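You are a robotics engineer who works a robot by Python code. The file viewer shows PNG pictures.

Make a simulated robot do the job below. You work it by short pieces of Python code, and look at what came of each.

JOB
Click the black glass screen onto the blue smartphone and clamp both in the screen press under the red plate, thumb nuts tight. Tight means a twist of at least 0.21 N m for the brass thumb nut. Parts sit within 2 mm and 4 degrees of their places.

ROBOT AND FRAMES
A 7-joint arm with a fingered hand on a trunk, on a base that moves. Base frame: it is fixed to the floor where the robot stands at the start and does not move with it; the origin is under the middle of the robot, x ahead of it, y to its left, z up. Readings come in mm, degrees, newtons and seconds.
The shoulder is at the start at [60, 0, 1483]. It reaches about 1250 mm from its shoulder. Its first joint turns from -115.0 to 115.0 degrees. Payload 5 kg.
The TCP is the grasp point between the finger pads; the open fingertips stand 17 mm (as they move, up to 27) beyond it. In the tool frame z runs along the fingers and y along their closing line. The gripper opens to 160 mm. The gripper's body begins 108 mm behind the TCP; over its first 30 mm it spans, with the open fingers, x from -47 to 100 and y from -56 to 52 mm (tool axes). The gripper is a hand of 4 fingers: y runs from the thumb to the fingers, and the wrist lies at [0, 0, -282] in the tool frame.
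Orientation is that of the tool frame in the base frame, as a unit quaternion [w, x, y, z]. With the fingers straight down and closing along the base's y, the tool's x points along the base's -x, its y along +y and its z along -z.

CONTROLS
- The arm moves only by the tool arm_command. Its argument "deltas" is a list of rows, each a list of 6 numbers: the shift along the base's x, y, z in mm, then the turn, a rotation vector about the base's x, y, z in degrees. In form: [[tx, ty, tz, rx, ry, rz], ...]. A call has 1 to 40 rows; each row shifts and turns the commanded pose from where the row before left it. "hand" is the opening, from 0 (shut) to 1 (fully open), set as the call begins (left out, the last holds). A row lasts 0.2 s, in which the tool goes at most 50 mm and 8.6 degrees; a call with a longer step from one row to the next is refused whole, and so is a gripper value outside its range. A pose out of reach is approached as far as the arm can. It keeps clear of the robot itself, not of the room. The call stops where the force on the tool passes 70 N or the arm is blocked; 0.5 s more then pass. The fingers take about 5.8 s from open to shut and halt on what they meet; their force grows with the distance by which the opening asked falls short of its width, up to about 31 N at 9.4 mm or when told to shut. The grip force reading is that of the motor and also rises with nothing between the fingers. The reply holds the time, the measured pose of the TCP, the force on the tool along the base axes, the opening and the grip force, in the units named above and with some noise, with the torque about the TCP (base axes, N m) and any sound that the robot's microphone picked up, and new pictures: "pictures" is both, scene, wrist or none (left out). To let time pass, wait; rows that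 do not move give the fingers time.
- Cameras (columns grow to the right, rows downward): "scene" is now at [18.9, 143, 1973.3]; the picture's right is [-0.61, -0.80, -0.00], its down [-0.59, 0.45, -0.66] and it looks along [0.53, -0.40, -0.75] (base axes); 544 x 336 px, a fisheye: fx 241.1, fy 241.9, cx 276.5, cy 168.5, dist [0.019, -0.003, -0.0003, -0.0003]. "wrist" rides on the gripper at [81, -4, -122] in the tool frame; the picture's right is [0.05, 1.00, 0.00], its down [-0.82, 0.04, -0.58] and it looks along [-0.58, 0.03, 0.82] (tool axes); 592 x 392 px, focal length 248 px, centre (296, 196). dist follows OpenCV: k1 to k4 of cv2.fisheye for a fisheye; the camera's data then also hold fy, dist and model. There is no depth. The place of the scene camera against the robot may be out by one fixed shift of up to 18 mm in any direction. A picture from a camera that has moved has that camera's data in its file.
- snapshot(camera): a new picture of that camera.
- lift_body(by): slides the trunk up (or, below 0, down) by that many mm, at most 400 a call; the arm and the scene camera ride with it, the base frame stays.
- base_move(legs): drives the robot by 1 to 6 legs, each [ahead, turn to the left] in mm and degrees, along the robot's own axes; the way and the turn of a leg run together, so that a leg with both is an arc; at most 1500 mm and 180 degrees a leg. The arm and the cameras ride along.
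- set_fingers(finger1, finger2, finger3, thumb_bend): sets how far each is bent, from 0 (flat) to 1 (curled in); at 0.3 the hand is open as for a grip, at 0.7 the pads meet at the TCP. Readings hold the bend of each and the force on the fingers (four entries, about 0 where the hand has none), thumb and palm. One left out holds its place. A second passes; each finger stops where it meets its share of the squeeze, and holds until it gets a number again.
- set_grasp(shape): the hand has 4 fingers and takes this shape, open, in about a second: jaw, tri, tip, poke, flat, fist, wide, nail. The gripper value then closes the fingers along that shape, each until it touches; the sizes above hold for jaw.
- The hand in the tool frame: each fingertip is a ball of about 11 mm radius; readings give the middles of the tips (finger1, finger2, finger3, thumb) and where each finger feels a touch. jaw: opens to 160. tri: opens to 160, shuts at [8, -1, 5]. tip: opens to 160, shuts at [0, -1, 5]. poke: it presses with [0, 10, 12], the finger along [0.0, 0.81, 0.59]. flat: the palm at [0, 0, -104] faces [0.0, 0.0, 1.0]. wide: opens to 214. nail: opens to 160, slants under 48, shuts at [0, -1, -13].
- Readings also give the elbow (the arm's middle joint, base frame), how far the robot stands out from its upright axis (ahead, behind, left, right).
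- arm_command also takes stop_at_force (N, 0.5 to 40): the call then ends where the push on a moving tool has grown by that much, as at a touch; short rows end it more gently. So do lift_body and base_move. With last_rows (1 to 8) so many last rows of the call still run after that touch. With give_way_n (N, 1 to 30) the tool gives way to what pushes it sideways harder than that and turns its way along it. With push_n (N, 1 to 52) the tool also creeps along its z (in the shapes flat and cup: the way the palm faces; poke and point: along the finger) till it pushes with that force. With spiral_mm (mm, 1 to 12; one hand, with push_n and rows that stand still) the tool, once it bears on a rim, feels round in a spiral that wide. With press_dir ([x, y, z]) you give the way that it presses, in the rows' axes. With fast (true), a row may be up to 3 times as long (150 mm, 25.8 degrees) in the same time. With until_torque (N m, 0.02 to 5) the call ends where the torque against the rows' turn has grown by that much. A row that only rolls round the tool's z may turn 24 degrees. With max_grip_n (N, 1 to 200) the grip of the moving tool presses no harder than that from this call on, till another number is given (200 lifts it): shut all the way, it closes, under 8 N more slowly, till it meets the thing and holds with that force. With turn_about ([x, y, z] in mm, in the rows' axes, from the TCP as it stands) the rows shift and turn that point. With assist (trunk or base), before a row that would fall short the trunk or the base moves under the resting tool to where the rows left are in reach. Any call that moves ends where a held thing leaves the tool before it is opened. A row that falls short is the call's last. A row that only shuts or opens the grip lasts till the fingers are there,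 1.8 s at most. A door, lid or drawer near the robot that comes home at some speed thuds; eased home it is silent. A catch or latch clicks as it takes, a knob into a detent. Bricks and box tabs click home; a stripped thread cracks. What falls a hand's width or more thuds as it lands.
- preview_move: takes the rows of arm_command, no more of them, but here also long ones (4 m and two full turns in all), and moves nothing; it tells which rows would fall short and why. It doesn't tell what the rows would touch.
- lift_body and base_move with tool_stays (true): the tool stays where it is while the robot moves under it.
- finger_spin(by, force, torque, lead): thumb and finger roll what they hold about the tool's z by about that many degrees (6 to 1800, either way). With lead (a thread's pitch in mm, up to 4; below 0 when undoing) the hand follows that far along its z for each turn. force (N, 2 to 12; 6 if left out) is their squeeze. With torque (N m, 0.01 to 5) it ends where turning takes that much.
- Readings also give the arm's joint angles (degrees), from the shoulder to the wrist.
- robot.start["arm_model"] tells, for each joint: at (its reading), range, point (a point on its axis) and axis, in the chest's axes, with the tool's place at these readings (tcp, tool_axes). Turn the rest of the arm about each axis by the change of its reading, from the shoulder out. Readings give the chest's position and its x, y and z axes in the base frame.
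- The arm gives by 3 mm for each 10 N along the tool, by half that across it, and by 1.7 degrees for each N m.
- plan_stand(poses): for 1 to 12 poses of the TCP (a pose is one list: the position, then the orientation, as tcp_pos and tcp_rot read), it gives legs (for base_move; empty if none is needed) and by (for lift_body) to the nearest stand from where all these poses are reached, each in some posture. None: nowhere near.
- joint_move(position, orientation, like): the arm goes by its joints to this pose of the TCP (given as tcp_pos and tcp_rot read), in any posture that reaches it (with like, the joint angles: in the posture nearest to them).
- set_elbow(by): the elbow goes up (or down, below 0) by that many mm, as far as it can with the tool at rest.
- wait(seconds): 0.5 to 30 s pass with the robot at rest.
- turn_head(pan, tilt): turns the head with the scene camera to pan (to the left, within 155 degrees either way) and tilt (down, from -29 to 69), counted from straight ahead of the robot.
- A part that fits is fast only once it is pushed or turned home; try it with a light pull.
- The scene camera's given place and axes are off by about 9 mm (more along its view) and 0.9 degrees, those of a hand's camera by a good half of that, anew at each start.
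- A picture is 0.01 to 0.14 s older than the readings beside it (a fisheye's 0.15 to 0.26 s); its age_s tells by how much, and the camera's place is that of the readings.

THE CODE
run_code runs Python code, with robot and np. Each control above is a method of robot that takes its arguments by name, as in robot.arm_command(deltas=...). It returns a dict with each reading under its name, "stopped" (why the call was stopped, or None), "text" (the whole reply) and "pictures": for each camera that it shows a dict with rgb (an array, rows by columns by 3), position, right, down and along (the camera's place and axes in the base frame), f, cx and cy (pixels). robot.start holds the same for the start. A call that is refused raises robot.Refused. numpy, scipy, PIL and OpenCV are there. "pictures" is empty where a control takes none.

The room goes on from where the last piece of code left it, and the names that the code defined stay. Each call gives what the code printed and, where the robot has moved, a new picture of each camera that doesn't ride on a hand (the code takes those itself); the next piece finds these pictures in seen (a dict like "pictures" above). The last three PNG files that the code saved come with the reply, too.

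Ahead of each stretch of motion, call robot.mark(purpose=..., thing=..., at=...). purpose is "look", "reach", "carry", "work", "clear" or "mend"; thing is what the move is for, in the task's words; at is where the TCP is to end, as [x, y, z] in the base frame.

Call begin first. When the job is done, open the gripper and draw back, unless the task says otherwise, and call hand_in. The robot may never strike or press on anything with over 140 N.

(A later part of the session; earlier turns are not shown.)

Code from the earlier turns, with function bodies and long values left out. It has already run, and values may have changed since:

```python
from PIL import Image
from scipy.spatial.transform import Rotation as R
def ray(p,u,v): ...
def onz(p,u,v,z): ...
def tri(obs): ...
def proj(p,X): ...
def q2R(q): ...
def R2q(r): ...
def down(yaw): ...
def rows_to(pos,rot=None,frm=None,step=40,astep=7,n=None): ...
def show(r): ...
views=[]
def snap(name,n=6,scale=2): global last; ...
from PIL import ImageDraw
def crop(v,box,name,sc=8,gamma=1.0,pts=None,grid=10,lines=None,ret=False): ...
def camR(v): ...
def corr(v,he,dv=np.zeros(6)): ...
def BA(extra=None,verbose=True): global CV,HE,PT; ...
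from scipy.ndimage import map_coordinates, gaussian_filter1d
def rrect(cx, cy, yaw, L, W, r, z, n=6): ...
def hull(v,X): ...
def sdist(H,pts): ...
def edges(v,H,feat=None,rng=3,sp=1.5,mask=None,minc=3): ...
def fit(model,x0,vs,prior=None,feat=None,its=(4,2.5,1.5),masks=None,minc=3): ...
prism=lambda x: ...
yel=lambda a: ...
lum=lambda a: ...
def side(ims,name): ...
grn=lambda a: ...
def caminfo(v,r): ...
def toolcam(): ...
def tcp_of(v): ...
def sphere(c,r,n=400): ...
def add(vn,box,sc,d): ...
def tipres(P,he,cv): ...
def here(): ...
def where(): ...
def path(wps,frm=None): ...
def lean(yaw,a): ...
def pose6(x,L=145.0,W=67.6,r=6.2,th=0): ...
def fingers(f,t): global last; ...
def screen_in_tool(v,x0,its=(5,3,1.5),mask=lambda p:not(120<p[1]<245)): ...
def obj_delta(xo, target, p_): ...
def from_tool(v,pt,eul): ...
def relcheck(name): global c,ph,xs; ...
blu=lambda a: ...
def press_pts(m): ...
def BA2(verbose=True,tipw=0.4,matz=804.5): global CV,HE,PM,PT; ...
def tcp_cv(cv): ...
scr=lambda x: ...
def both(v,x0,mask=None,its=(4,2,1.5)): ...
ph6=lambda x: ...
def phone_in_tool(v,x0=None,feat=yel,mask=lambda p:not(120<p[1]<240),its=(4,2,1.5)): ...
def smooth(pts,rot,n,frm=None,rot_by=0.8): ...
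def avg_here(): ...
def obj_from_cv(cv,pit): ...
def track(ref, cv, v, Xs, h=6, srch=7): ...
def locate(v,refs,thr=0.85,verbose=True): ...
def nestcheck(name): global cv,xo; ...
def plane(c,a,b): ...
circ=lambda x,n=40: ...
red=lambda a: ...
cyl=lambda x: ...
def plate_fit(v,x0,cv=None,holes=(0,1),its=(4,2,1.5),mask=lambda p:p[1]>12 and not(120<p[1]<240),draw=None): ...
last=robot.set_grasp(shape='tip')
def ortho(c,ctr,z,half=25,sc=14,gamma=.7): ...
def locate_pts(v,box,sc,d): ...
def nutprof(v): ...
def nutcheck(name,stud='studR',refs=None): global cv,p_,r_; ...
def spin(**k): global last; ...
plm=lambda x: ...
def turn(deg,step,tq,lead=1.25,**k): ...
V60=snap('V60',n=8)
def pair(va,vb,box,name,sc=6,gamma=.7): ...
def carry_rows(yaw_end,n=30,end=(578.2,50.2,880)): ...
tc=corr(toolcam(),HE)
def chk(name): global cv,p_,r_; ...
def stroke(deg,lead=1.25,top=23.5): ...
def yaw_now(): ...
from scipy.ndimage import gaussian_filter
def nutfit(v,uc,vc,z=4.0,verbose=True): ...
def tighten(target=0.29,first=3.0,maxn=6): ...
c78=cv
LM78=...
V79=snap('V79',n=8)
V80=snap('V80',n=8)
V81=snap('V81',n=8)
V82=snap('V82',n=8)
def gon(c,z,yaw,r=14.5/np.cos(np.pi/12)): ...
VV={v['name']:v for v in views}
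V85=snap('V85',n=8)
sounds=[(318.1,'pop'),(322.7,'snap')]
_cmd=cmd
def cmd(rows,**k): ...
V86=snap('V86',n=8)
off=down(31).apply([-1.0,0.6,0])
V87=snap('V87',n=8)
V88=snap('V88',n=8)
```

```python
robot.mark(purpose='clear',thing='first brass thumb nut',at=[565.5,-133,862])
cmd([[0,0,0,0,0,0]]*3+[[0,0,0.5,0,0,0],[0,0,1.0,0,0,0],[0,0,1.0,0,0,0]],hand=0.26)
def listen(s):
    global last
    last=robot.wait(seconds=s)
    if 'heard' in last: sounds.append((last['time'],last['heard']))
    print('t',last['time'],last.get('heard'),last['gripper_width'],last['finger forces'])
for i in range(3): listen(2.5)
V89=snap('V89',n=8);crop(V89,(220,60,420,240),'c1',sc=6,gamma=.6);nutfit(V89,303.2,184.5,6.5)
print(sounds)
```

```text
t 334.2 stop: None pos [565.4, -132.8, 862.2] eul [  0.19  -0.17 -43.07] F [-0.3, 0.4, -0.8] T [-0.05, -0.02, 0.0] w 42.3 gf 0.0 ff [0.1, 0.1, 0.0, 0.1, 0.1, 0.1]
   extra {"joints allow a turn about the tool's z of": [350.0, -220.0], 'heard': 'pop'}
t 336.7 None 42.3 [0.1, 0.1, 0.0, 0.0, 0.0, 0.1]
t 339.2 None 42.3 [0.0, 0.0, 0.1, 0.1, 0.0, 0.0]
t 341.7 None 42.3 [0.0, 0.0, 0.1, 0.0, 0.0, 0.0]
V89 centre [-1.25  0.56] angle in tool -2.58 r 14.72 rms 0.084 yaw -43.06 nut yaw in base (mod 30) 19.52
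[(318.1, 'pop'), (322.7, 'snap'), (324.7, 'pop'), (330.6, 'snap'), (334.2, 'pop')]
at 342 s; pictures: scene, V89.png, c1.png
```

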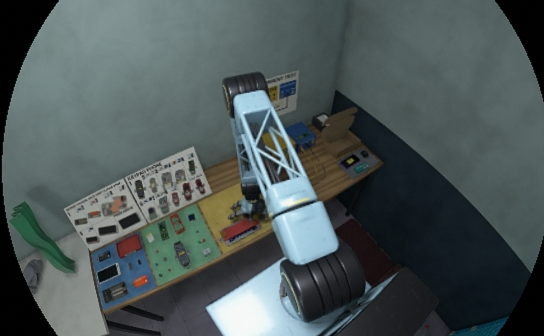

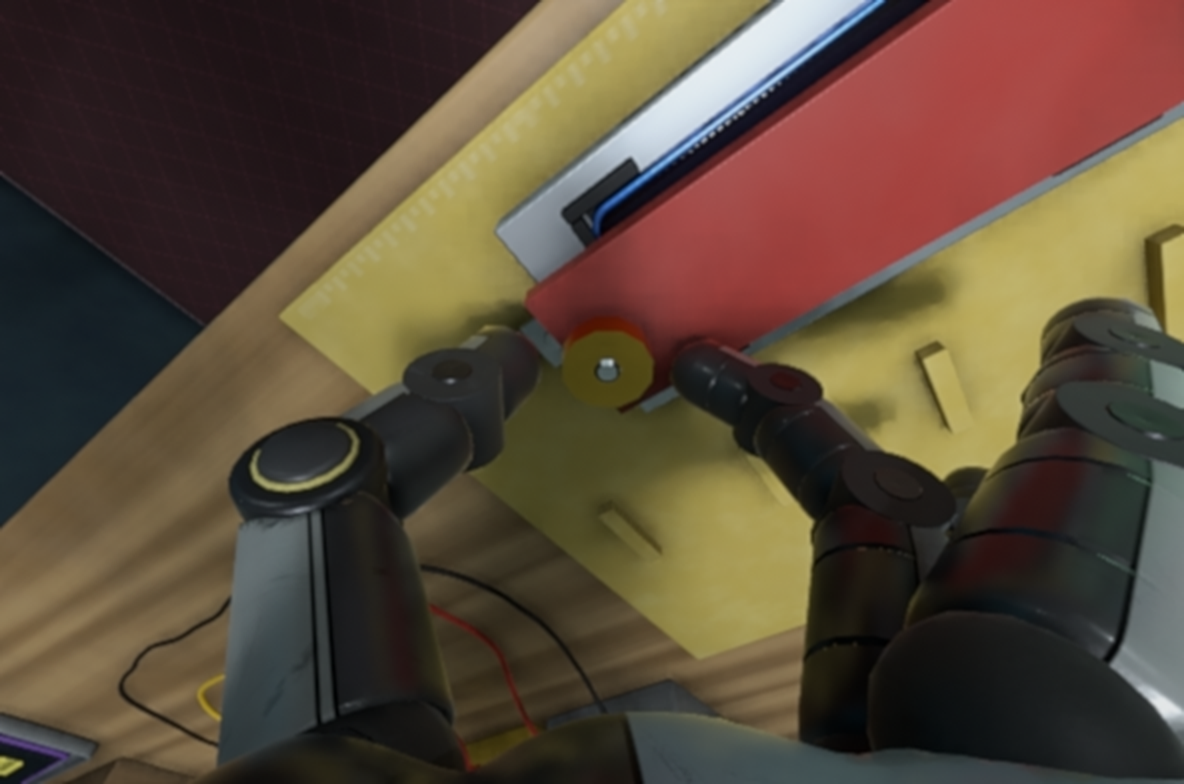

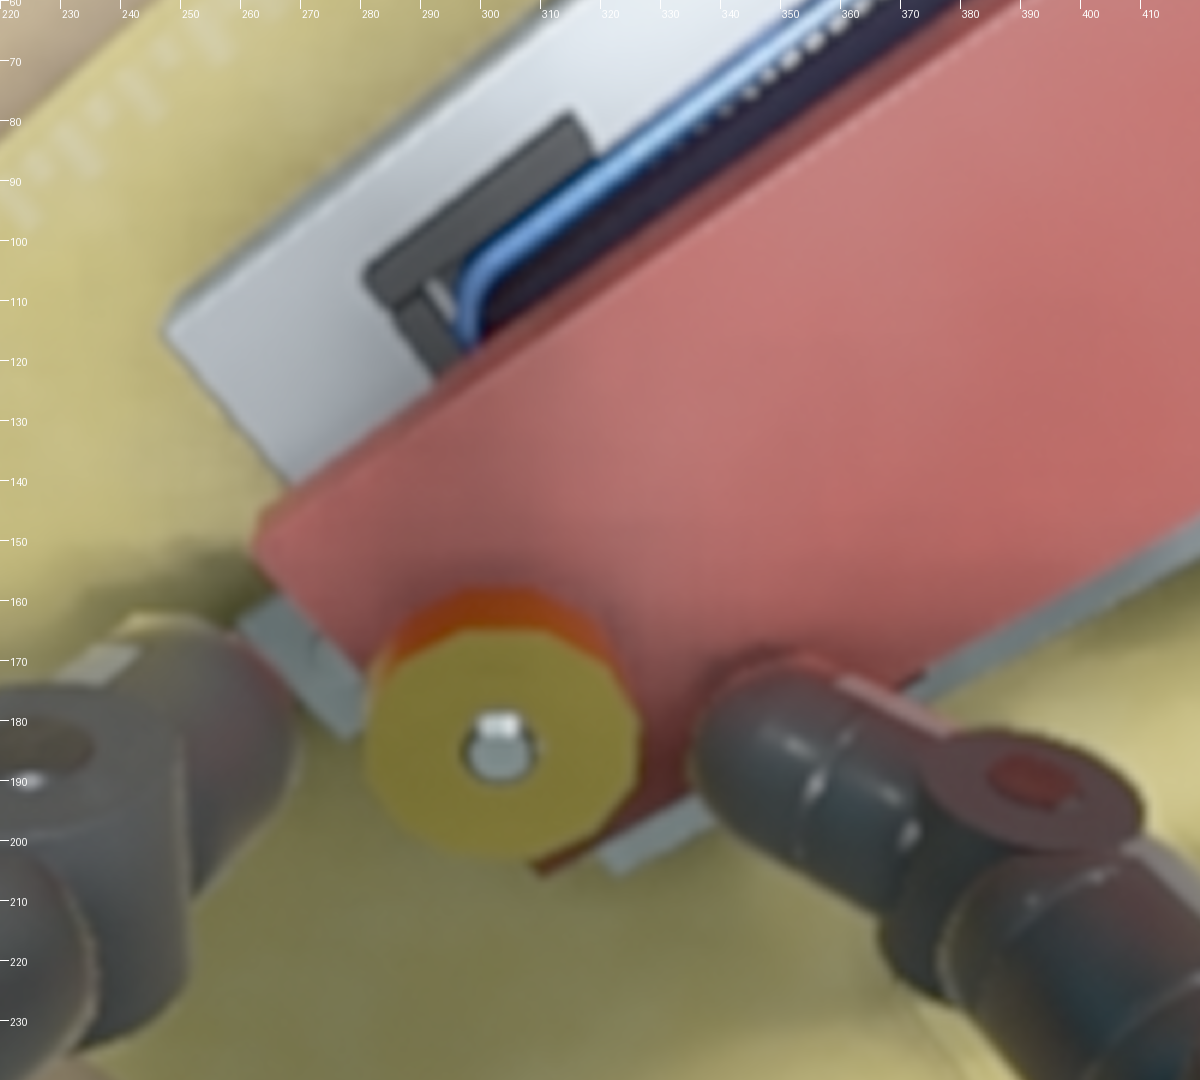

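```python
c88=locate_pts(V88,(0,0),1,{'prNR':(247.6,117.3),'gNR':(281.2,107.8),'matNR':(137.5,158.0),'prFR':(323.3,208.0)})
LM88=[PT[k] for k in ('prNR','gNR','matNR')]+[onz(c88,*uv,z) for uv,z in (((317,80),823.7),((302,257),812),((328,280),812),((580,121),812),((583,172),812))]
c89=locate(V89,[(c88,LM88)]);c87=locate(V87,[(c88,LM88)])
print(tcp_cv(c87)[0],tcp_cv(c88)[0],tcp_cv(c89)[0])
Rp=R.from_euler('z',-4,degrees=True);C0=np.array([571.4,-41.6,0])
def rect(c,xr,yr,z,res=0.1):
    X,Y=np.meshgrid(np.arange(*xr,res),np.arange(*yr,res),indexing='ij')
    W=Rp.apply(np.c_[X.ravel(),Y.ravel(),np.full(X.size,z)])+C0
    q=proj(c,W);return np.stack([map_coordinates(c['rgb'][...,k],[q[:,1],q[:,0]],order=3,mode='nearest').reshape(X.shape) for k in range(3)],-1)
ims=[rect(c,(-54,-24),(-108,10),827.5) for c in (c87,c88,c89)]
Image.fromarray((np.clip(np.vstack(ims)/255,0,1)**.6*255).astype(np.uint8)).save('c1.png')
from scipy.signal import find_peaks
def prof(c,yr,xr=(-54,-22),z=827.5):
    a=rect(c,xr,yr,z,0.05).mean(1);g=np.linalg.norm(gaussian_filter1d(a,4,axis=0,order=1),axis=1)
    i,_=find_peaks(g,height=0.5,distance=12);return [round(xr[0]+j*0.05,2) for j in i]
for yr in ((-66,-56),(-45,-25),(-10,10),(20,35)):
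    print(yr)
    for n,c in (('87 snap',c87),('88 snap',c88),('89 pop ',c89)): print('  ',n,np.array(prof(c,yr)).tolist())
```

```text
locate [-1.27  0.1   1.27 -0.06  0.1  -0.1 ] [0.81 0.86 0.3  0.13]
locate [-2.1   0.86  1.62  0.07  0.12 -0.21] res [0.3  0.13 0.13 0.1  0.14 0.37 0.09]
locate [-0.27  0.12 -0.13  0.1   0.23 -0.14] res [0.07 0.02 0.12 0.12 0.48 0.07 0.06]
[ 562.88 -132.98  860.11] [ 563.21 -133.23  860.24] [ 563.27 -133.25  862.8 ]
(-66, -56)
   87 snap [-53.7, -51.65, -50.35, -44.0, -42.75, -38.65, -37.25, -35.35, -32.35, -29.05, -25.6, -24.05]
   88 snap [-53.4, -51.35, -50.1, -43.8, -42.55, -38.55, -37.2, -35.25, -32.35, -29.2, -26.0]
   89 pop  [-53.35, -51.4, -50.1, -43.8, -42.55, -38.6, -37.25, -35.25, -29.3, -26.25]
(-45, -25)
   87 snap [-53.65, -51.55, -38.6, -36.95, -35.65, -33.75, -32.35, -28.85, -25.4, -23.95]
   88 snap [-53.35, -51.3, -38.4, -36.95, -35.6, -33.9, -32.5, -29.0, -25.8, -24.45]
   89 pop  [-53.25, -51.3, -38.35, -36.95, -35.65, -33.95, -29.1, -26.05, -24.7]
(-10, 10)
   87 snap [-53.65, -51.4, -50.15, -38.65, -36.85, -35.5, -28.6, -25.1, -23.8]
   88 snap [-53.25, -51.1, -38.45, -36.85, -35.5, -28.75, -25.55, -24.3]
   89 pop  [-53.2, -51.1, -38.4, -36.9, -35.55, -28.85, -25.8, -24.5]
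(20, 35)
   87 snap [-38.7, -37.75, -36.75, -35.45, -28.4, -24.9, -23.65]
   88 snap [-35.5, -28.55, -25.35, -24.15]
   89 pop  [-35.5, -28.65, -25.6, -24.35]
at 342 s; pictures: c1.png
```

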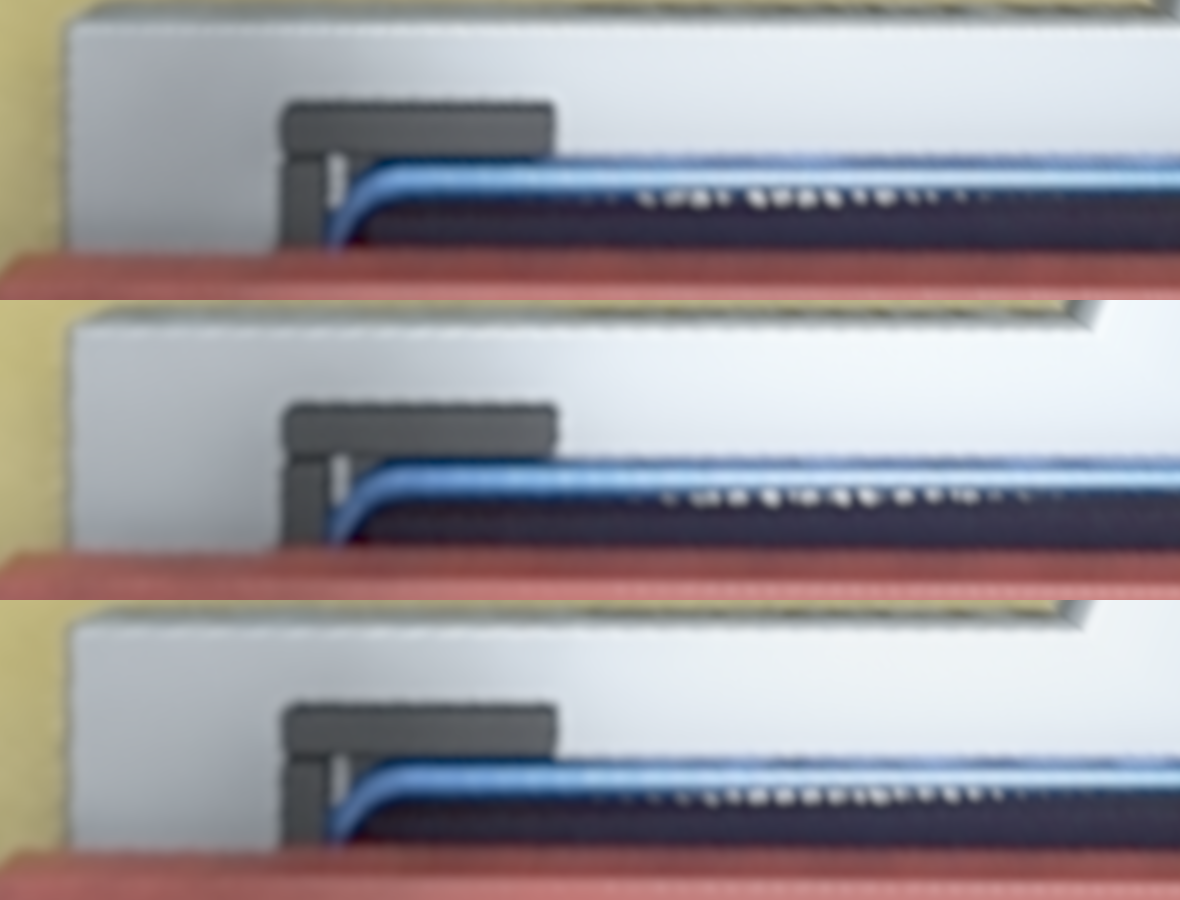

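```python
robot.mark(purpose='mend',thing='black glass screen (press it home through the red plate)',at=[565.4,-132.8,859])
cmd([[0,0,-0.7,0,0,0]]*7,stop_at_force=3)
for i in range(6): listen(0.5)
print(last['text'])
print(sounds)
```

```text
t 343.4 stop: stopped in row 6: the force on the tool changed by as much as was asked; the commanded pose now lies on the row's line, as far along as the tool got pos [564.0, -132.7, 859.4] eul [  0.19  -0.17 -43.07] F [0.2, 0.3, 2.4] T [0.02, -0.04, 0.01] w 41.5 gf 0.0 ff [0.0, 1.9, 0.0, 0.1, 0.0, 0.0]
   extra {'touch': [None, [1.4, 29.8, 18.6], None, None], "joints allow a turn about the tool's z of": [350.0, -220.0], 'heard': 'snap', 'stopped in row 6': "the force on the tool changed by as much as was asked; the commanded pose now lies on the row's line, as far along as the tool got"}
t 343.9 None 41.2 [0.0, 1.9, 0.0, 0.0, 0.0, 0.1]
t 344.4 None 41.3 [0.1, 2.8, 0.0, 0.1, 0.1, 0.0]
t 344.9 None 41.7 [0.0, 1.6, 0.0, 0.1, 0.0, 0.1]
t 345.4 None 42.1 [0.0, 1.5, 0.0, 0.0, 0.0, 0.1]
t 345.9 None 41.7 [0.0, 2.2, 0.0, 0.0, 0.0, 0.0]
t 346.4 None 41.7 [0.0, 2.3, 0.1, 0.0, 0.0, 0.0]
time: 346.4
tcp_pos: [564.0, -132.8, 859.4]
tcp_rot: [0.003, 0.367, 0.93, 0.002]
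ft_force: [-0.7, -0.9, 1.5]
mean force: [-0.72, -0.49, 2.31]
ft_torque: [0.07, -0.02, 0.01]
gripper_width: 41.7
grip_force: 0.0
shape: tip
bend: [0.02, 0.6, 0.02, 0.59]
finger forces: [0.0, 2.3, 0.1, 0.0, 0.0, 0.0]
fingertips: [[30.1, 125.2, -14.6], [-0.1, 30.6, 5.9], [-30.0, 123.8, -15.2], [-0.2, -33.8, 4.2]]
touch: [-, [0.4, 29.4, 20.0], -, -]
joint angles: [15.3, 71.6, 0.5, 109.6, 13.9, -1.5, -75.9]
elbow: [531.0, -128.5, 1598.6]
trunk travel left (down, up): [-838.0, 152.0]
robot x, y, heading: [0.5, 0.3, -0.1]
stands out: [690.0, 310.0, 350.0, 350.0]
chest position: [1.2, 0.5, 1486.1]
chest axes: [[1.0, 0.0, 0.0], [0.0, 1.0, 0.0], [0.0, 0.0, 1.0]]
head pan, tilt: [-37.2, 48.4]
[(318.1, 'pop'), (322.7, 'snap'), (324.7, 'pop'), (330.6, 'snap'), (334.2, 'pop'), (343.4, 'snap')]
at 346 s; pictures: scene
```

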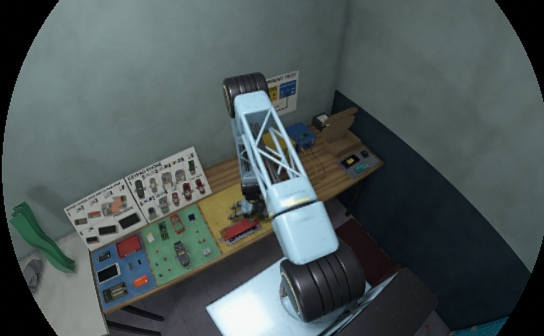

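```python
V90=snap('V90',n=12)
robot.mark(purpose='clear',thing='red plate',at=[564.5,-132.8,862])
cmd([[0,0,0.3,0,0,0]]*8)
for i in range(3): listen(1.0)
V91=snap('V91',n=12)
print(sounds)
```

```text
t 348.5 stop: None pos [564.3, -132.2, 863.4] eul [  0.19  -0.17 -43.07] F [0.4, -0.5, 0.7] T [-0.01, 0.01, 0.01] w 41.3 gf 0.0 ff [0.1, 0.0, 0.0, 0.0, 0.1, 0.0]
   extra {"joints allow a turn about the tool's z of": [350.0, -220.0], 'heard': 'pop'}
t 349.5 None 41.3 [0.0, 0.0, 0.0, 0.0, 0.0, 0.0]
t 350.5 None 41.3 [0.0, 0.0, 0.1, 0.0, 0.0, 0.0]
t 351.5 None 41.3 [0.1, 0.0, 0.0, 0.1, 0.0, 0.0]
[(318.1, 'pop'), (322.7, 'snap'), (324.7, 'pop'), (330.6, 'snap'), (334.2, 'pop'), (343.4, 'snap'), (348.5, 'pop')]
at 351 s; pictures: scene, V90.png, V91.png
```

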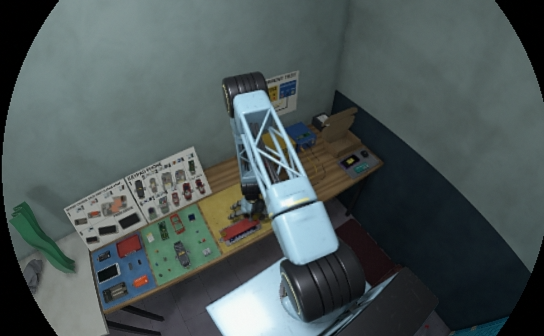

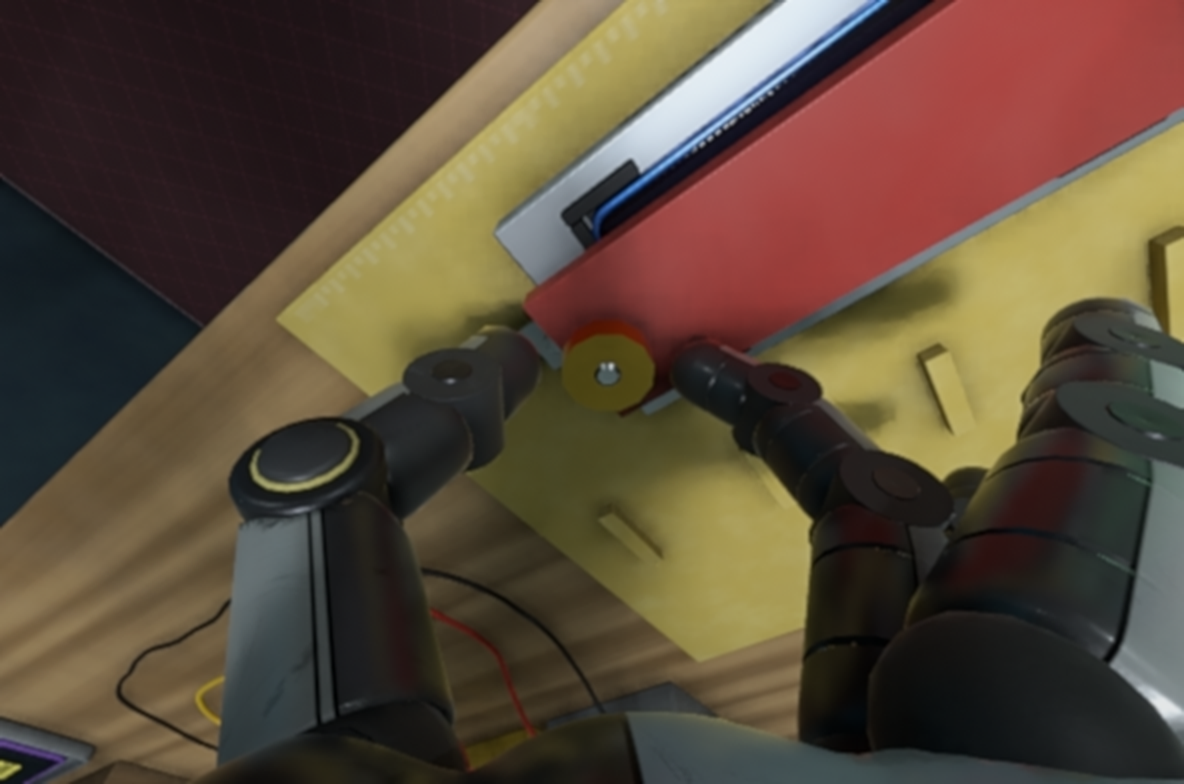

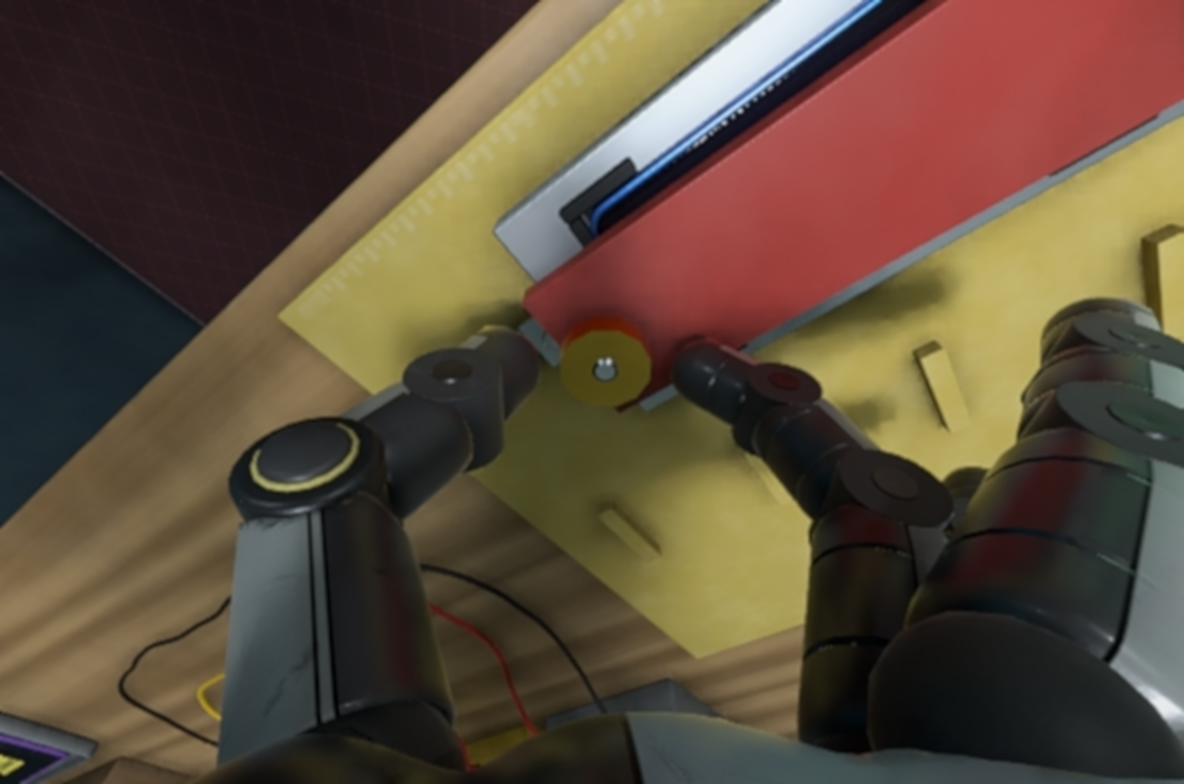

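```python
def hop(tgt,yaw,zend=866.0):
    p1,r1=avg_here()
    dz=np.array([4,9,9,5,2,0.5,0,-0.5,-2,-4,-6.5,-7,-4.]);dz[-4:]+=(zend-p1[2]-dz.sum())/4
    S=np.array([0,0,1.5,12,24,30,32,30,25,17,6,0.5,0]);S=S/S.sum()
    rv=(down(yaw)*r1.inv()).as_rotvec(degrees=True)
    rows=[list(map(float,np.r_[(np.array(tgt[:2])-p1[:2])*S[i],dz[i],rv*S[i]])) for i in range(len(S))]
    return rows,p1+np.cumsum(np.array(rows)[:,:3],0)
rows,Q=hop(PT['studL']+[0,0.3,0],-47)
print(Q)
# clearance of the two working tips from the nuts along the way
tips=np.array(last['fingertips']);Qf=np.vstack([np.linspace(Q[i],Q[i+1],10) for i in range(len(Q)-1)])
for j,rad in ((0,12),(1,12.5),(2,12),(3,14.5)):
    W=Qf+down(-45).apply(tips[j]);o=[]
    for s in ('studR','studL'):
        dr=np.maximum(np.linalg.norm(W[:,:2]-PT[s][:2],axis=1)-15,0);dz=np.maximum(W[:,2]-857,0);o.append(round(float((np.hypot(dr,dz)-rad).min()),1))
    print(j,o)
```

```text
[[ 565.72 -132.72  866.13]
 [ 565.72 -132.72  875.13]
 [ 565.82 -131.17  884.13]
 [ 566.64 -118.82  889.13]
 [ 568.27  -94.11  891.13]
 [ 570.31  -63.23  891.63]
 [ 572.48  -30.29  891.63]
 [ 574.52    0.59  891.13]
 [ 576.22   26.33  889.13]
 [ 577.38   43.83  884.72]
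 [ 577.79   50.    877.81]
 [ 577.82   50.52  870.41]
 [ 577.82   50.52  866.  ]]
0 [105.2, 54.6]
1 [4.4, 3.6]
2 [104.0, 90.1]
3 [3.9, 4.7]
at 351 s; pictures: none, as the robot has not moved
```

```python
robot.mark(purpose='mend',thing='second brass thumb nut (even out the clamp)',at=[577.8,50.2,860.3])
cmd(rows);where();print(last['joint angles'])
V92=snap('V92',n=12)
c82=locate(V82,[(c78,LM78)])
c_=corr(V92,HE)
crop(V92,(60,60,380,320),'c1',sc=4,gamma=.7,pts=proj(c_,np.array(list(PT.values()))))
cv=locate(V92,[(c78,LM78)]);p_,r_=tcp_cv(cv);print(p_,'stud in tool',r_.inv().apply(PT['studL']-p_))
uv=proj(cv,np.array([[*PT['studL'][:2],855.8]]))[0];nutfit(V92,uv[0],uv[1],p_[2]-855.8);
```

```text
t 354.3 stop: None pos [577.0, 51.7, 866.0] eul [ -0.07  -0.41 -47.03] F [-0.8, -0.9, 1.0] T [-0.02, -0.02, -0.03] w 41.3 gf 0.0 ff [0.0, 0.0, 0.1, 0.0, 0.0, 0.0]
   extra {"joints allow a turn about the tool's z of": [320.0, -240.0]}
  TCP [576.96  50.79 866.32] [ -0.24  -0.38 -47.06]
[-5.6, 70.9, 0.2, 110.3, 23.7, -1.4, -60.9]
locate [-0.28 -0.46 -0.37  0.05  0.12  0.25] res [1.15 5.5  0.18 0.41 0.5  0.24]
locate [ 0.12 -0.56  0.25  0.04  0.06 -0.24] res [0.15 0.42 1.89 0.37]
[576.71  50.05 866.46] stud in tool [-0.58  0.98  9.44]
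V92 centre [-1.07  0.78] angle in tool 0.44 r 14.73 rms 0.082 yaw -47.06 nut yaw in base (mod 30) 12.51
at 354 s; pictures: scene, V92.png, c1.png
```

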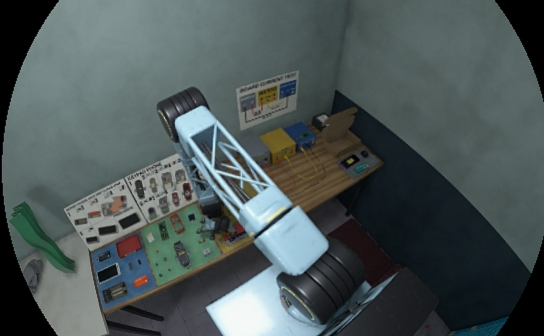

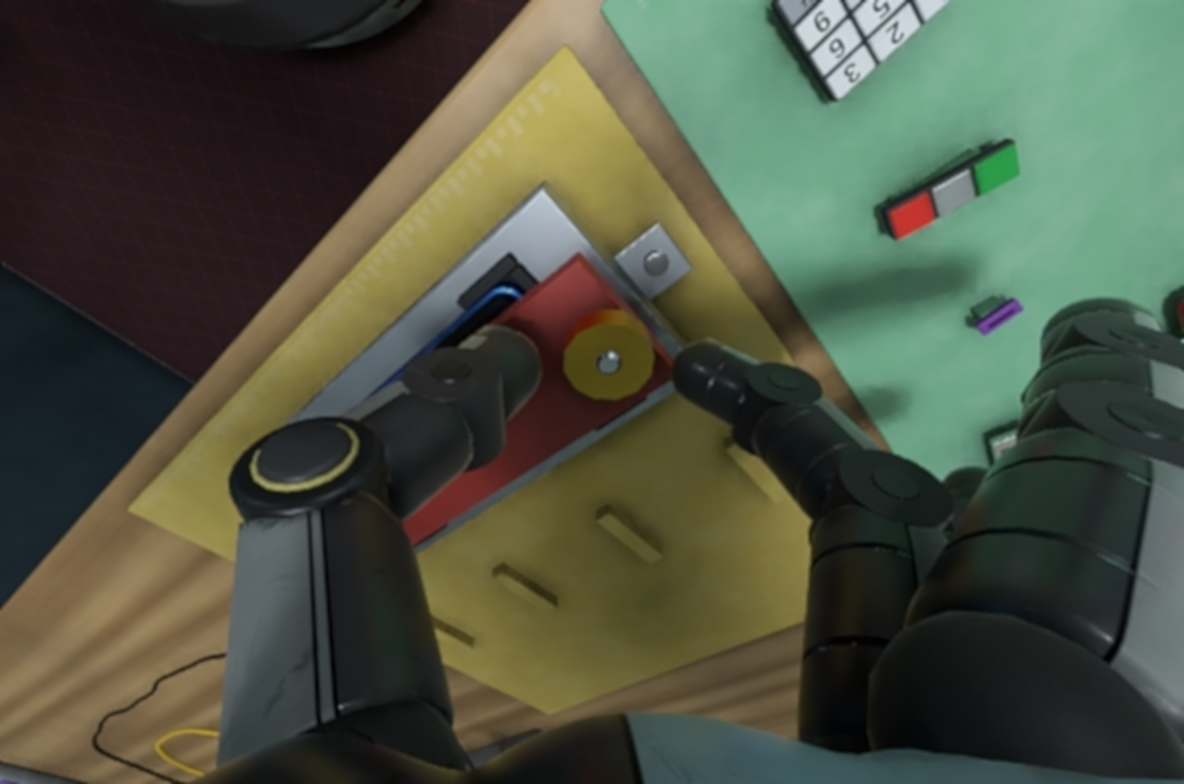

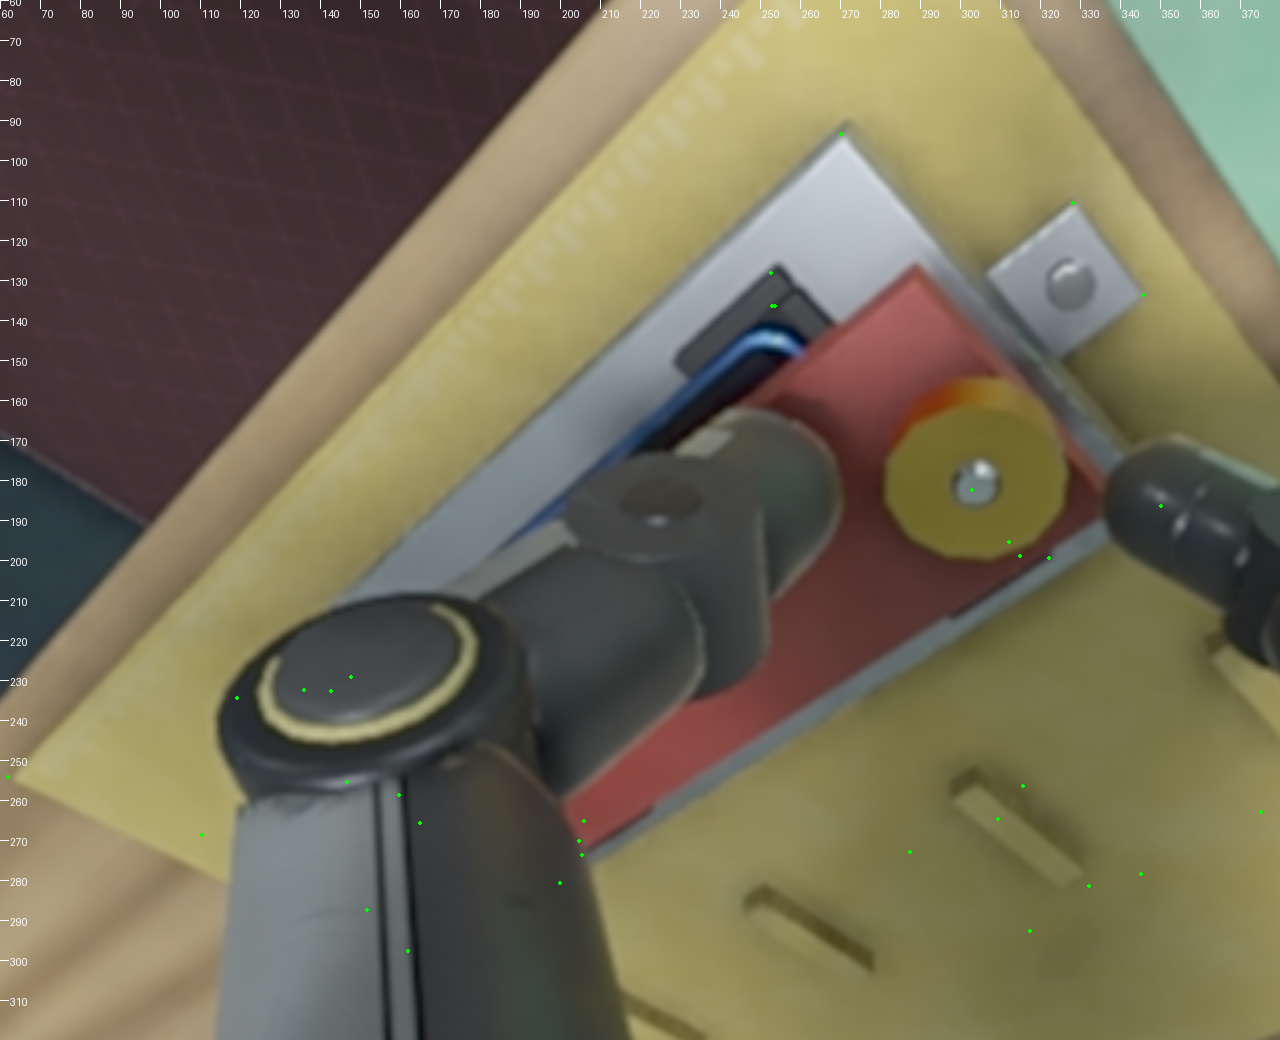

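```python
c92=cv
def meas(z=4.7,n=16):
    v=snap('Vm',n=n);v['name']='m%.1f'%last['time'];v['rd']=last
    x,yw=nutfit(v,303.2,185.5,z,verbose=False)
    uv=proj(tc,np.array([[x[0],x[1],z]]))[0];x,yw=nutfit(v,uv[0],uv[1],z,verbose=False)
    print('   -> hand %.1f  nut-in-tool %.1f  nut mod30 %.1f  centre %s  Tz %.2f'%(yw,x[2],(yw-x[2])%30,x[:2].round(1),last['ft_torque'][2]));return yw,x[2],last['ft_torque'][2]
cmd([[0.3,0.05,-2.2,0,0,0],[0.3,0.05,-2.2,0,0,0],[0.1,0,-1.2,0,0,0]],stop_at_force=5)
cmd([[0]*6],hand=0,max_grip_n=28)
if last['grip_force']<22: cmd([[0]*6]*2)
LOG=[meas()]
for i in range(6):
    cmd([[0,0,0,0,0,1.75]]*2)
    LOG.append(meas())
    if last['ft_torque'][2]<-0.55 or (i>=1 and last['ft_torque'][2]>-0.06): break
print(sounds)
```

```text
t 355.2 stop: None pos [578.9, 50.4, 861.2] eul [ -0.07  -0.41 -47.03] F [0.4, -1.0, 0.3] T [0.03, 0.02, 0.0] w 41.3 gf 0.1 ff [0.0, 0.0, 0.0, 0.0, 0.0, 0.0]
   extra {"joints allow a turn about the tool's z of": [320.0, -240.0]}
t 356.7 stop: None pos [579.1, 50.7, 860.7] eul [ -0.07  -0.41 -47.18] F [0.7, 0.9, -0.5] T [0.02, -0.03, -0.12] w 23.7 gf 27.7 ff [0.0, 26.0, 0.0, 0.0, 24.9, 0.1]
   extra {'mean force': [0.42, 0.3, -0.12], 'touch': [None, [0.8, 14.7, 6.8], None, [-0.9, -16.0, 4.0]], "joints allow a turn about the tool's z of": [320.0, -240.0], 'heard': 'snap'}
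   -> hand -47.3  nut-in-tool 0.4  nut mod30 12.3  centre [-1.4  0.2]  Tz -0.12
t 357.6 stop: None pos [578.2, 51.0, 860.2] eul [  0.15  -0.06 -44.05] F [1.4, 1.5, 0.0] T [0.02, -0.09, -0.3] w 23.8 gf 28.6 ff [0.0, 28.9, 0.0, 0.0, 26.5, 0.0]
   extra {'touch': [None, [1.2, 15.0, 6.4], None, [-2.1, -14.8, 3.6]], "joints allow a turn about the tool's z of": [320.0, -240.0]}
   -> hand -44.1  nut-in-tool 2.8  nut mod30 13.1  centre [-1.5  0.4]  Tz -0.30
t 358.4 stop: None pos [577.1, 51.5, 860.4] eul [  0.04  -0.11 -40.75] F [-1.4, 0.6, 0.5] T [0.05, -0.03, -0.32] w 23.7 gf 27.7 ff [0.0, 27.3, 0.0, 0.0, 29.0, 0.1]
   extra {'touch': [None, [0.9, 14.7, 6.4], None, [-1.8, -15.2, 4.0]], "joints allow a turn about the tool's z of": [330.0, -220.0]}
   -> hand -40.8  nut-in-tool 6.2  nut mod30 13.0  centre [-2.1  0.3]  Tz -0.32
t 359.3 stop: None pos [575.4, 52.9, 860.2] eul [  0.07   0.14 -36.83] F [-4.8, 4.3, 0.9] T [0.07, -0.04, -0.1] w 23.4 gf 28.2 ff [0.1, 25.2, 0.0, 0.0, 25.3, 0.0]
   extra {'touch': [None, [-2.3, 13.7, 6.2], None, [-2.0, -14.1, 4.0]], "joints allow a turn about the tool's z of": [330.0, -230.0]}
   -> hand -36.8  nut-in-tool 4.7  nut mod30 18.5  centre [-0.7  0.1]  Tz -0.10
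t 360.1 stop: None pos [574.9, 53.0, 860.5] eul [ -0.4    0.12 -33.25] F [-6.7, 2.5, 0.3] T [0.03, 0.01, -0.17] w 23.1 gf 28.0 ff [0.1, 24.6, 0.0, 0.0, 26.2, 0.1]
   extra {'touch': [None, [-1.8, 13.8, 6.0], None, [-2.8, -14.8, 4.0]], "joints allow a turn about the tool's z of": [330.0, -230.0]}
   -> hand -33.1  nut-in-tool 13.9  nut mod30 13.0  centre [-0.8  0.4]  Tz -0.17
t 360.7 stop: None pos [574.4, 51.6, 859.6] eul [ -0.22  -0.06 -30.02] F [-5.5, 3.3, 0.0] T [0.06, 0.0, -0.17] w 23.0 gf 28.6 ff [0.0, 25.1, 0.0, 0.0, 26.3, 0.1]
   extra {'touch': [None, [-1.5, 13.9, 5.9], None, [-2.0, -15.4, 3.9]], "joints allow a turn about the tool's z of": [340.0, -220.0]}
   -> hand -30.0  nut-in-tool -11.7  nut mod30 11.7  centre [-1.1  0.3]  Tz -0.17
t 361.3 stop: None pos [574.0, 51.7, 859.5] eul [ -0.36   0.03 -26.35] F [-7.4, 2.4, 0.1] T [0.01, -0.03, -0.24] w 23.0 gf 27.8 ff [0.0, 24.9, 0.1, 0.0, 28.7, 0.1]
   extra {'touch': [None, [-0.8, 14.5, 5.7], None, [-1.5, -15.4, 4.5]], "joints allow a turn about the tool's z of": [340.0, -220.0]}
   -> hand -26.4  nut-in-tool -8.4  nut mod30 12.0  centre [-1.4  0.1]  Tz -0.24
[(318.1, 'pop'), (322.7, 'snap'), (324.7, 'pop'), (330.6, 'snap'), (334.2, 'pop'), (343.4, 'snap'), (348.5, 'pop'), (356.7, 'snap')]
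at 361 s; pictures: scene, Vm.png
```

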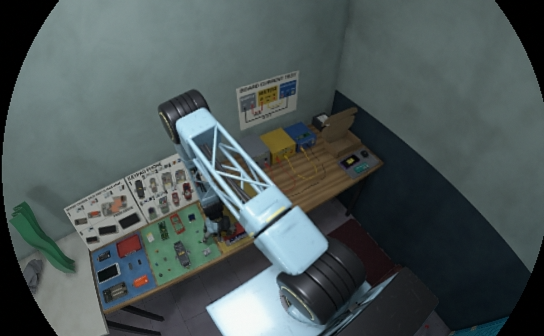

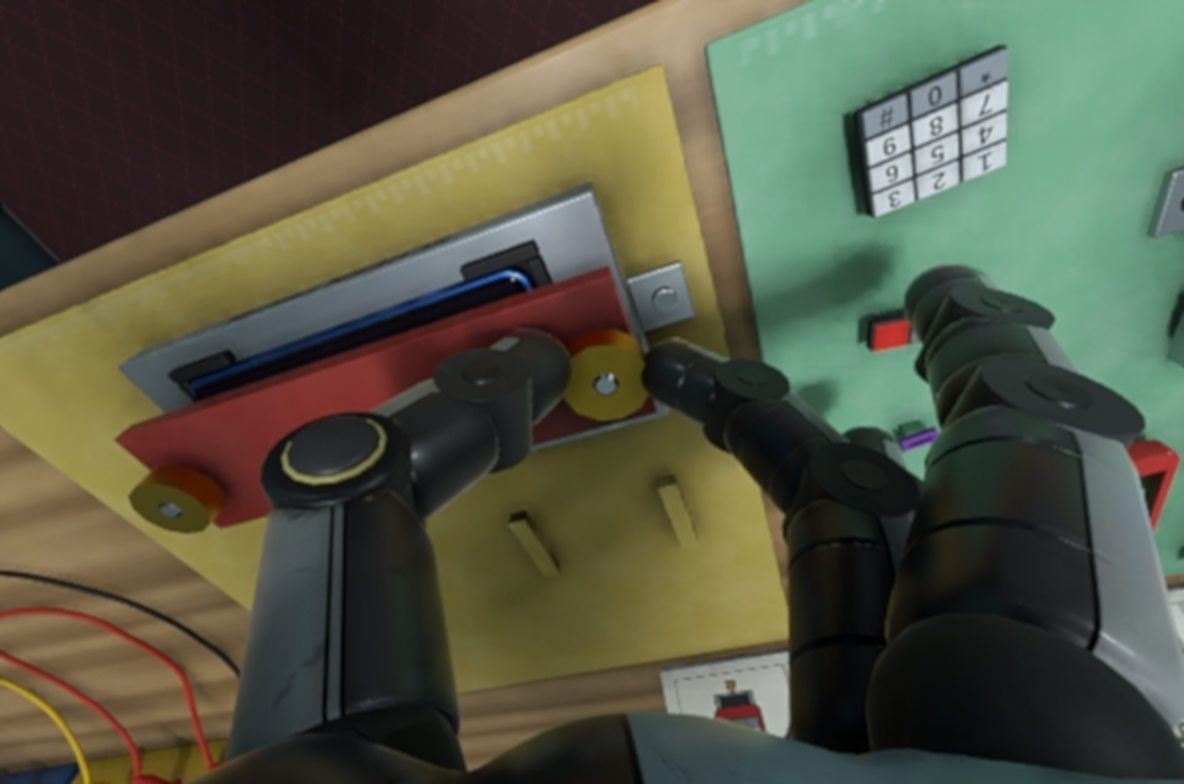

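```python
def nutcentre(v,z):
    a=v['rgb'];best=None
    g=np.linalg.norm(np.stack([np.hypot(*np.gradient(gaussian_filter(a[...,k],0.7))) for k in range(3)]),axis=0)
    ang=np.radians(np.r_[np.arange(-62,63,3.),np.arange(125,236,3.)])
    for x in np.arange(-7,7,.25):
        for y in np.arange(-2.5,2.6,.25):
            uv=proj(tc,np.c_[x+14.8*np.cos(ang),y+14.8*np.sin(ang),np.full(len(ang),z)]);uv2=proj(tc,circ([x,y,z,4.1]))
            s=np.sqrt(map_coordinates(g,[uv[:,1],uv[:,0]],order=1)).mean()+0.4*np.sqrt(map_coordinates(g,[uv2[:,1],uv2[:,0]],order=1)).mean()
            if best is None or s>best[0]: best=(s,x,y)
    return best[1:]
def nutang(v,z=4.5):
    x,y=nutcentre(v,z);uv=proj(tc,np.array([[x,y,z]]))[0];x,yw=nutfit(v,uv[0],uv[1],z,verbose=False)
    T=v['rd']['ft_torque'][2] if 'rd' in v else np.nan
    print('   %s -> hand %.1f  nut-in-tool %.1f  nut mod30 %.1f  centre %s  Tz %.2f'%(v['name'],yw,x[2],(yw-x[2])%30,x[:2].round(1),T));return x,yw
def meas(z=4.5,n=16):
    v=snap('Vm',n=n);v['name']='m%.1f'%last['time'];v['rd']=last
    return nutang(v,z)
ms=[v for v in views if v['name'].startswith('m3')]
ims=[]
for v in ms:
    nutang(v);im=crop(v,(270,155,336,217),'',sc=4.5,gamma=.6,grid=0,ret=True);ImageDraw.Draw(im).text((2,2),v['name'],fill='white');ims.append(im)
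W_,H_=ims[0].size;M=Image.new('RGB',(W_*4,H_*2))
for i,im in enumerate(ims): M.paste(im,(i%4*W_,i//4*H_))
M.save('c1.png')
for n in ('v54','v55','v56','v57'): nutang(VV[n],4.0)
for v in (V60,V79,V80,V81,V82,V85,V86,V87,V88,V90): nutang(v)
```

```text
m356.7 -> hand -47.3  nut-in-tool 0.4  nut mod30 12.3  centre [-1.2  0.2]  Tz -0.12
   m357.6 -> hand -44.1  nut-in-tool 2.9  nut mod30 13.0  centre [-1.4  0.3]  Tz -0.30
   m358.4 -> hand -40.8  nut-in-tool 6.1  nut mod30 13.1  centre [-2.   0.3]  Tz -0.32
   m359.3 -> hand -36.8  nut-in-tool 9.6  nut mod30 13.6  centre [-4.3  0.2]  Tz -0.10
   m360.1 -> hand -33.1  nut-in-tool 13.6  nut mod30 13.3  centre [-4.4  0.3]  Tz -0.17
   m360.7 -> hand -30.0  nut-in-tool -13.3  nut mod30 13.3  centre [-4.7  0.3]  Tz -0.17
   m361.3 -> hand -26.4  nut-in-tool -9.7  nut mod30 13.3  centre [-5.2  0.1]  Tz -0.24
   v54 -> hand -170.9  nut-in-tool 11.3  nut mod30 27.8  centre [ 1.3 -0.4]  Tz -0.05
   v55 -> hand 99.2  nut-in-tool 9.8  nut mod30 29.4  centre [ 0.5 -0.6]  Tz 0.11
   v56 -> hand 63.4  nut-in-tool 8.5  nut mod30 24.9  centre [ 0.1 -0.3]  Tz 0.07
   v57 -> hand 3.2  nut-in-tool 8.2  nut mod30 24.9  centre [ 0.  -0.1]  Tz 0.08
   V60 -> hand -170.1  nut-in-tool 10.5  nut mod30 29.5  centre [ 0.3 -0.4]  Tz nan
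   V79 -> hand 2.6  nut-in-tool 0.6  nut mod30 2.1  centre [-0.6 -0.6]  Tz nan
   V80 -> hand -21.7  nut-in-tool -7.3  nut mod30 15.7  centre [-0.9  0.1]  Tz nan
   V81 -> hand -25.6  nut-in-tool -11.1  nut mod30 15.5  centre [-1. -0.]  Tz nan
   V82 -> hand -28.8  nut-in-tool -10.9  nut mod30 12.1  centre [-1.   0.2]  Tz nan
   V85 -> hand 31.2  nut-in-tool 1.0  nut mod30 0.2  centre [-0.9  0.5]  Tz nan
   V86 -> hand 31.1  nut-in-tool 4.8  nut mod30 26.3  centre [-1.6  1. ]  Tz nan
   V87 -> hand -36.9  nut-in-tool 3.3  nut mod30 19.8  centre [-2.3  0.6]  Tz nan
   V88 -> hand -42.4  nut-in-tool -1.9  nut mod30 19.5  centre [-1.7  0.7]  Tz nan
   V90 -> hand -43.0  nut-in-tool -2.9  nut mod30 19.9  centre [-1.2  0.5]  Tz nan
at 361 s; pictures: c1.png
```

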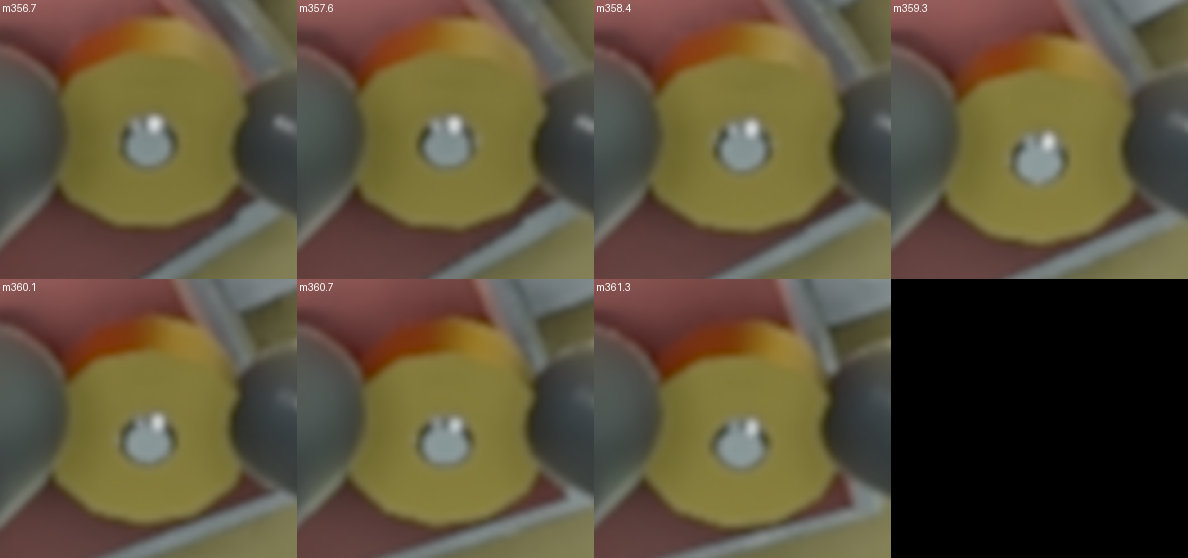

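```python
cmd([[0]*6],hand=0.215)
x,yw=meas(z=4.5)
V93=views[-1]
LM92=[PT[k] for k in ('prNL','tabNL','tabFL','gNL')]+[onz(c92,*uv,z) for uv,z in (((283,23),804.3),((302,257),812),((250,285),812),((328,131),809.5),((448,119),808))]
cv=locate(V93,[(c92,LM92),(c78,LM78)]);p_,r_=tcp_cv(cv);print(p_,'stud in tool',r_.inv().apply(PT['studL']-p_))
```

```text
t 363.6 stop: None pos [573.4, 53.3, 859.2] eul [ -0.25   0.06 -26.71] F [0.2, 0.0, 0.4] T [-0.01, 0.03, 0.02] w 34.9 gf 0.0 ff [0.0, 0.0, 0.0, 0.0, 0.0, 0.1]
   extra {'mean force': [-0.48, -0.09, 0.15], "joints allow a turn about the tool's z of": [340.0, -220.0], 'heard': 'pop'}
   m363.6 -> hand -26.8  nut-in-tool -10.2  nut mod30 13.5  centre [-6.4 -0.3]  Tz 0.02
locate [-0.18  0.5  -0.03 -0.06  0.22  0.03] res [0.25 0.5  1.29 0.83 0.09 0.29 2.01 0.5  6.15 0.22 1.22 0.85 0.63 0.09]
[572.84  53.22 860.09] stud in tool [-5.8  -0.42  3.04]
at 364 s; pictures: scene, Vm.png
```

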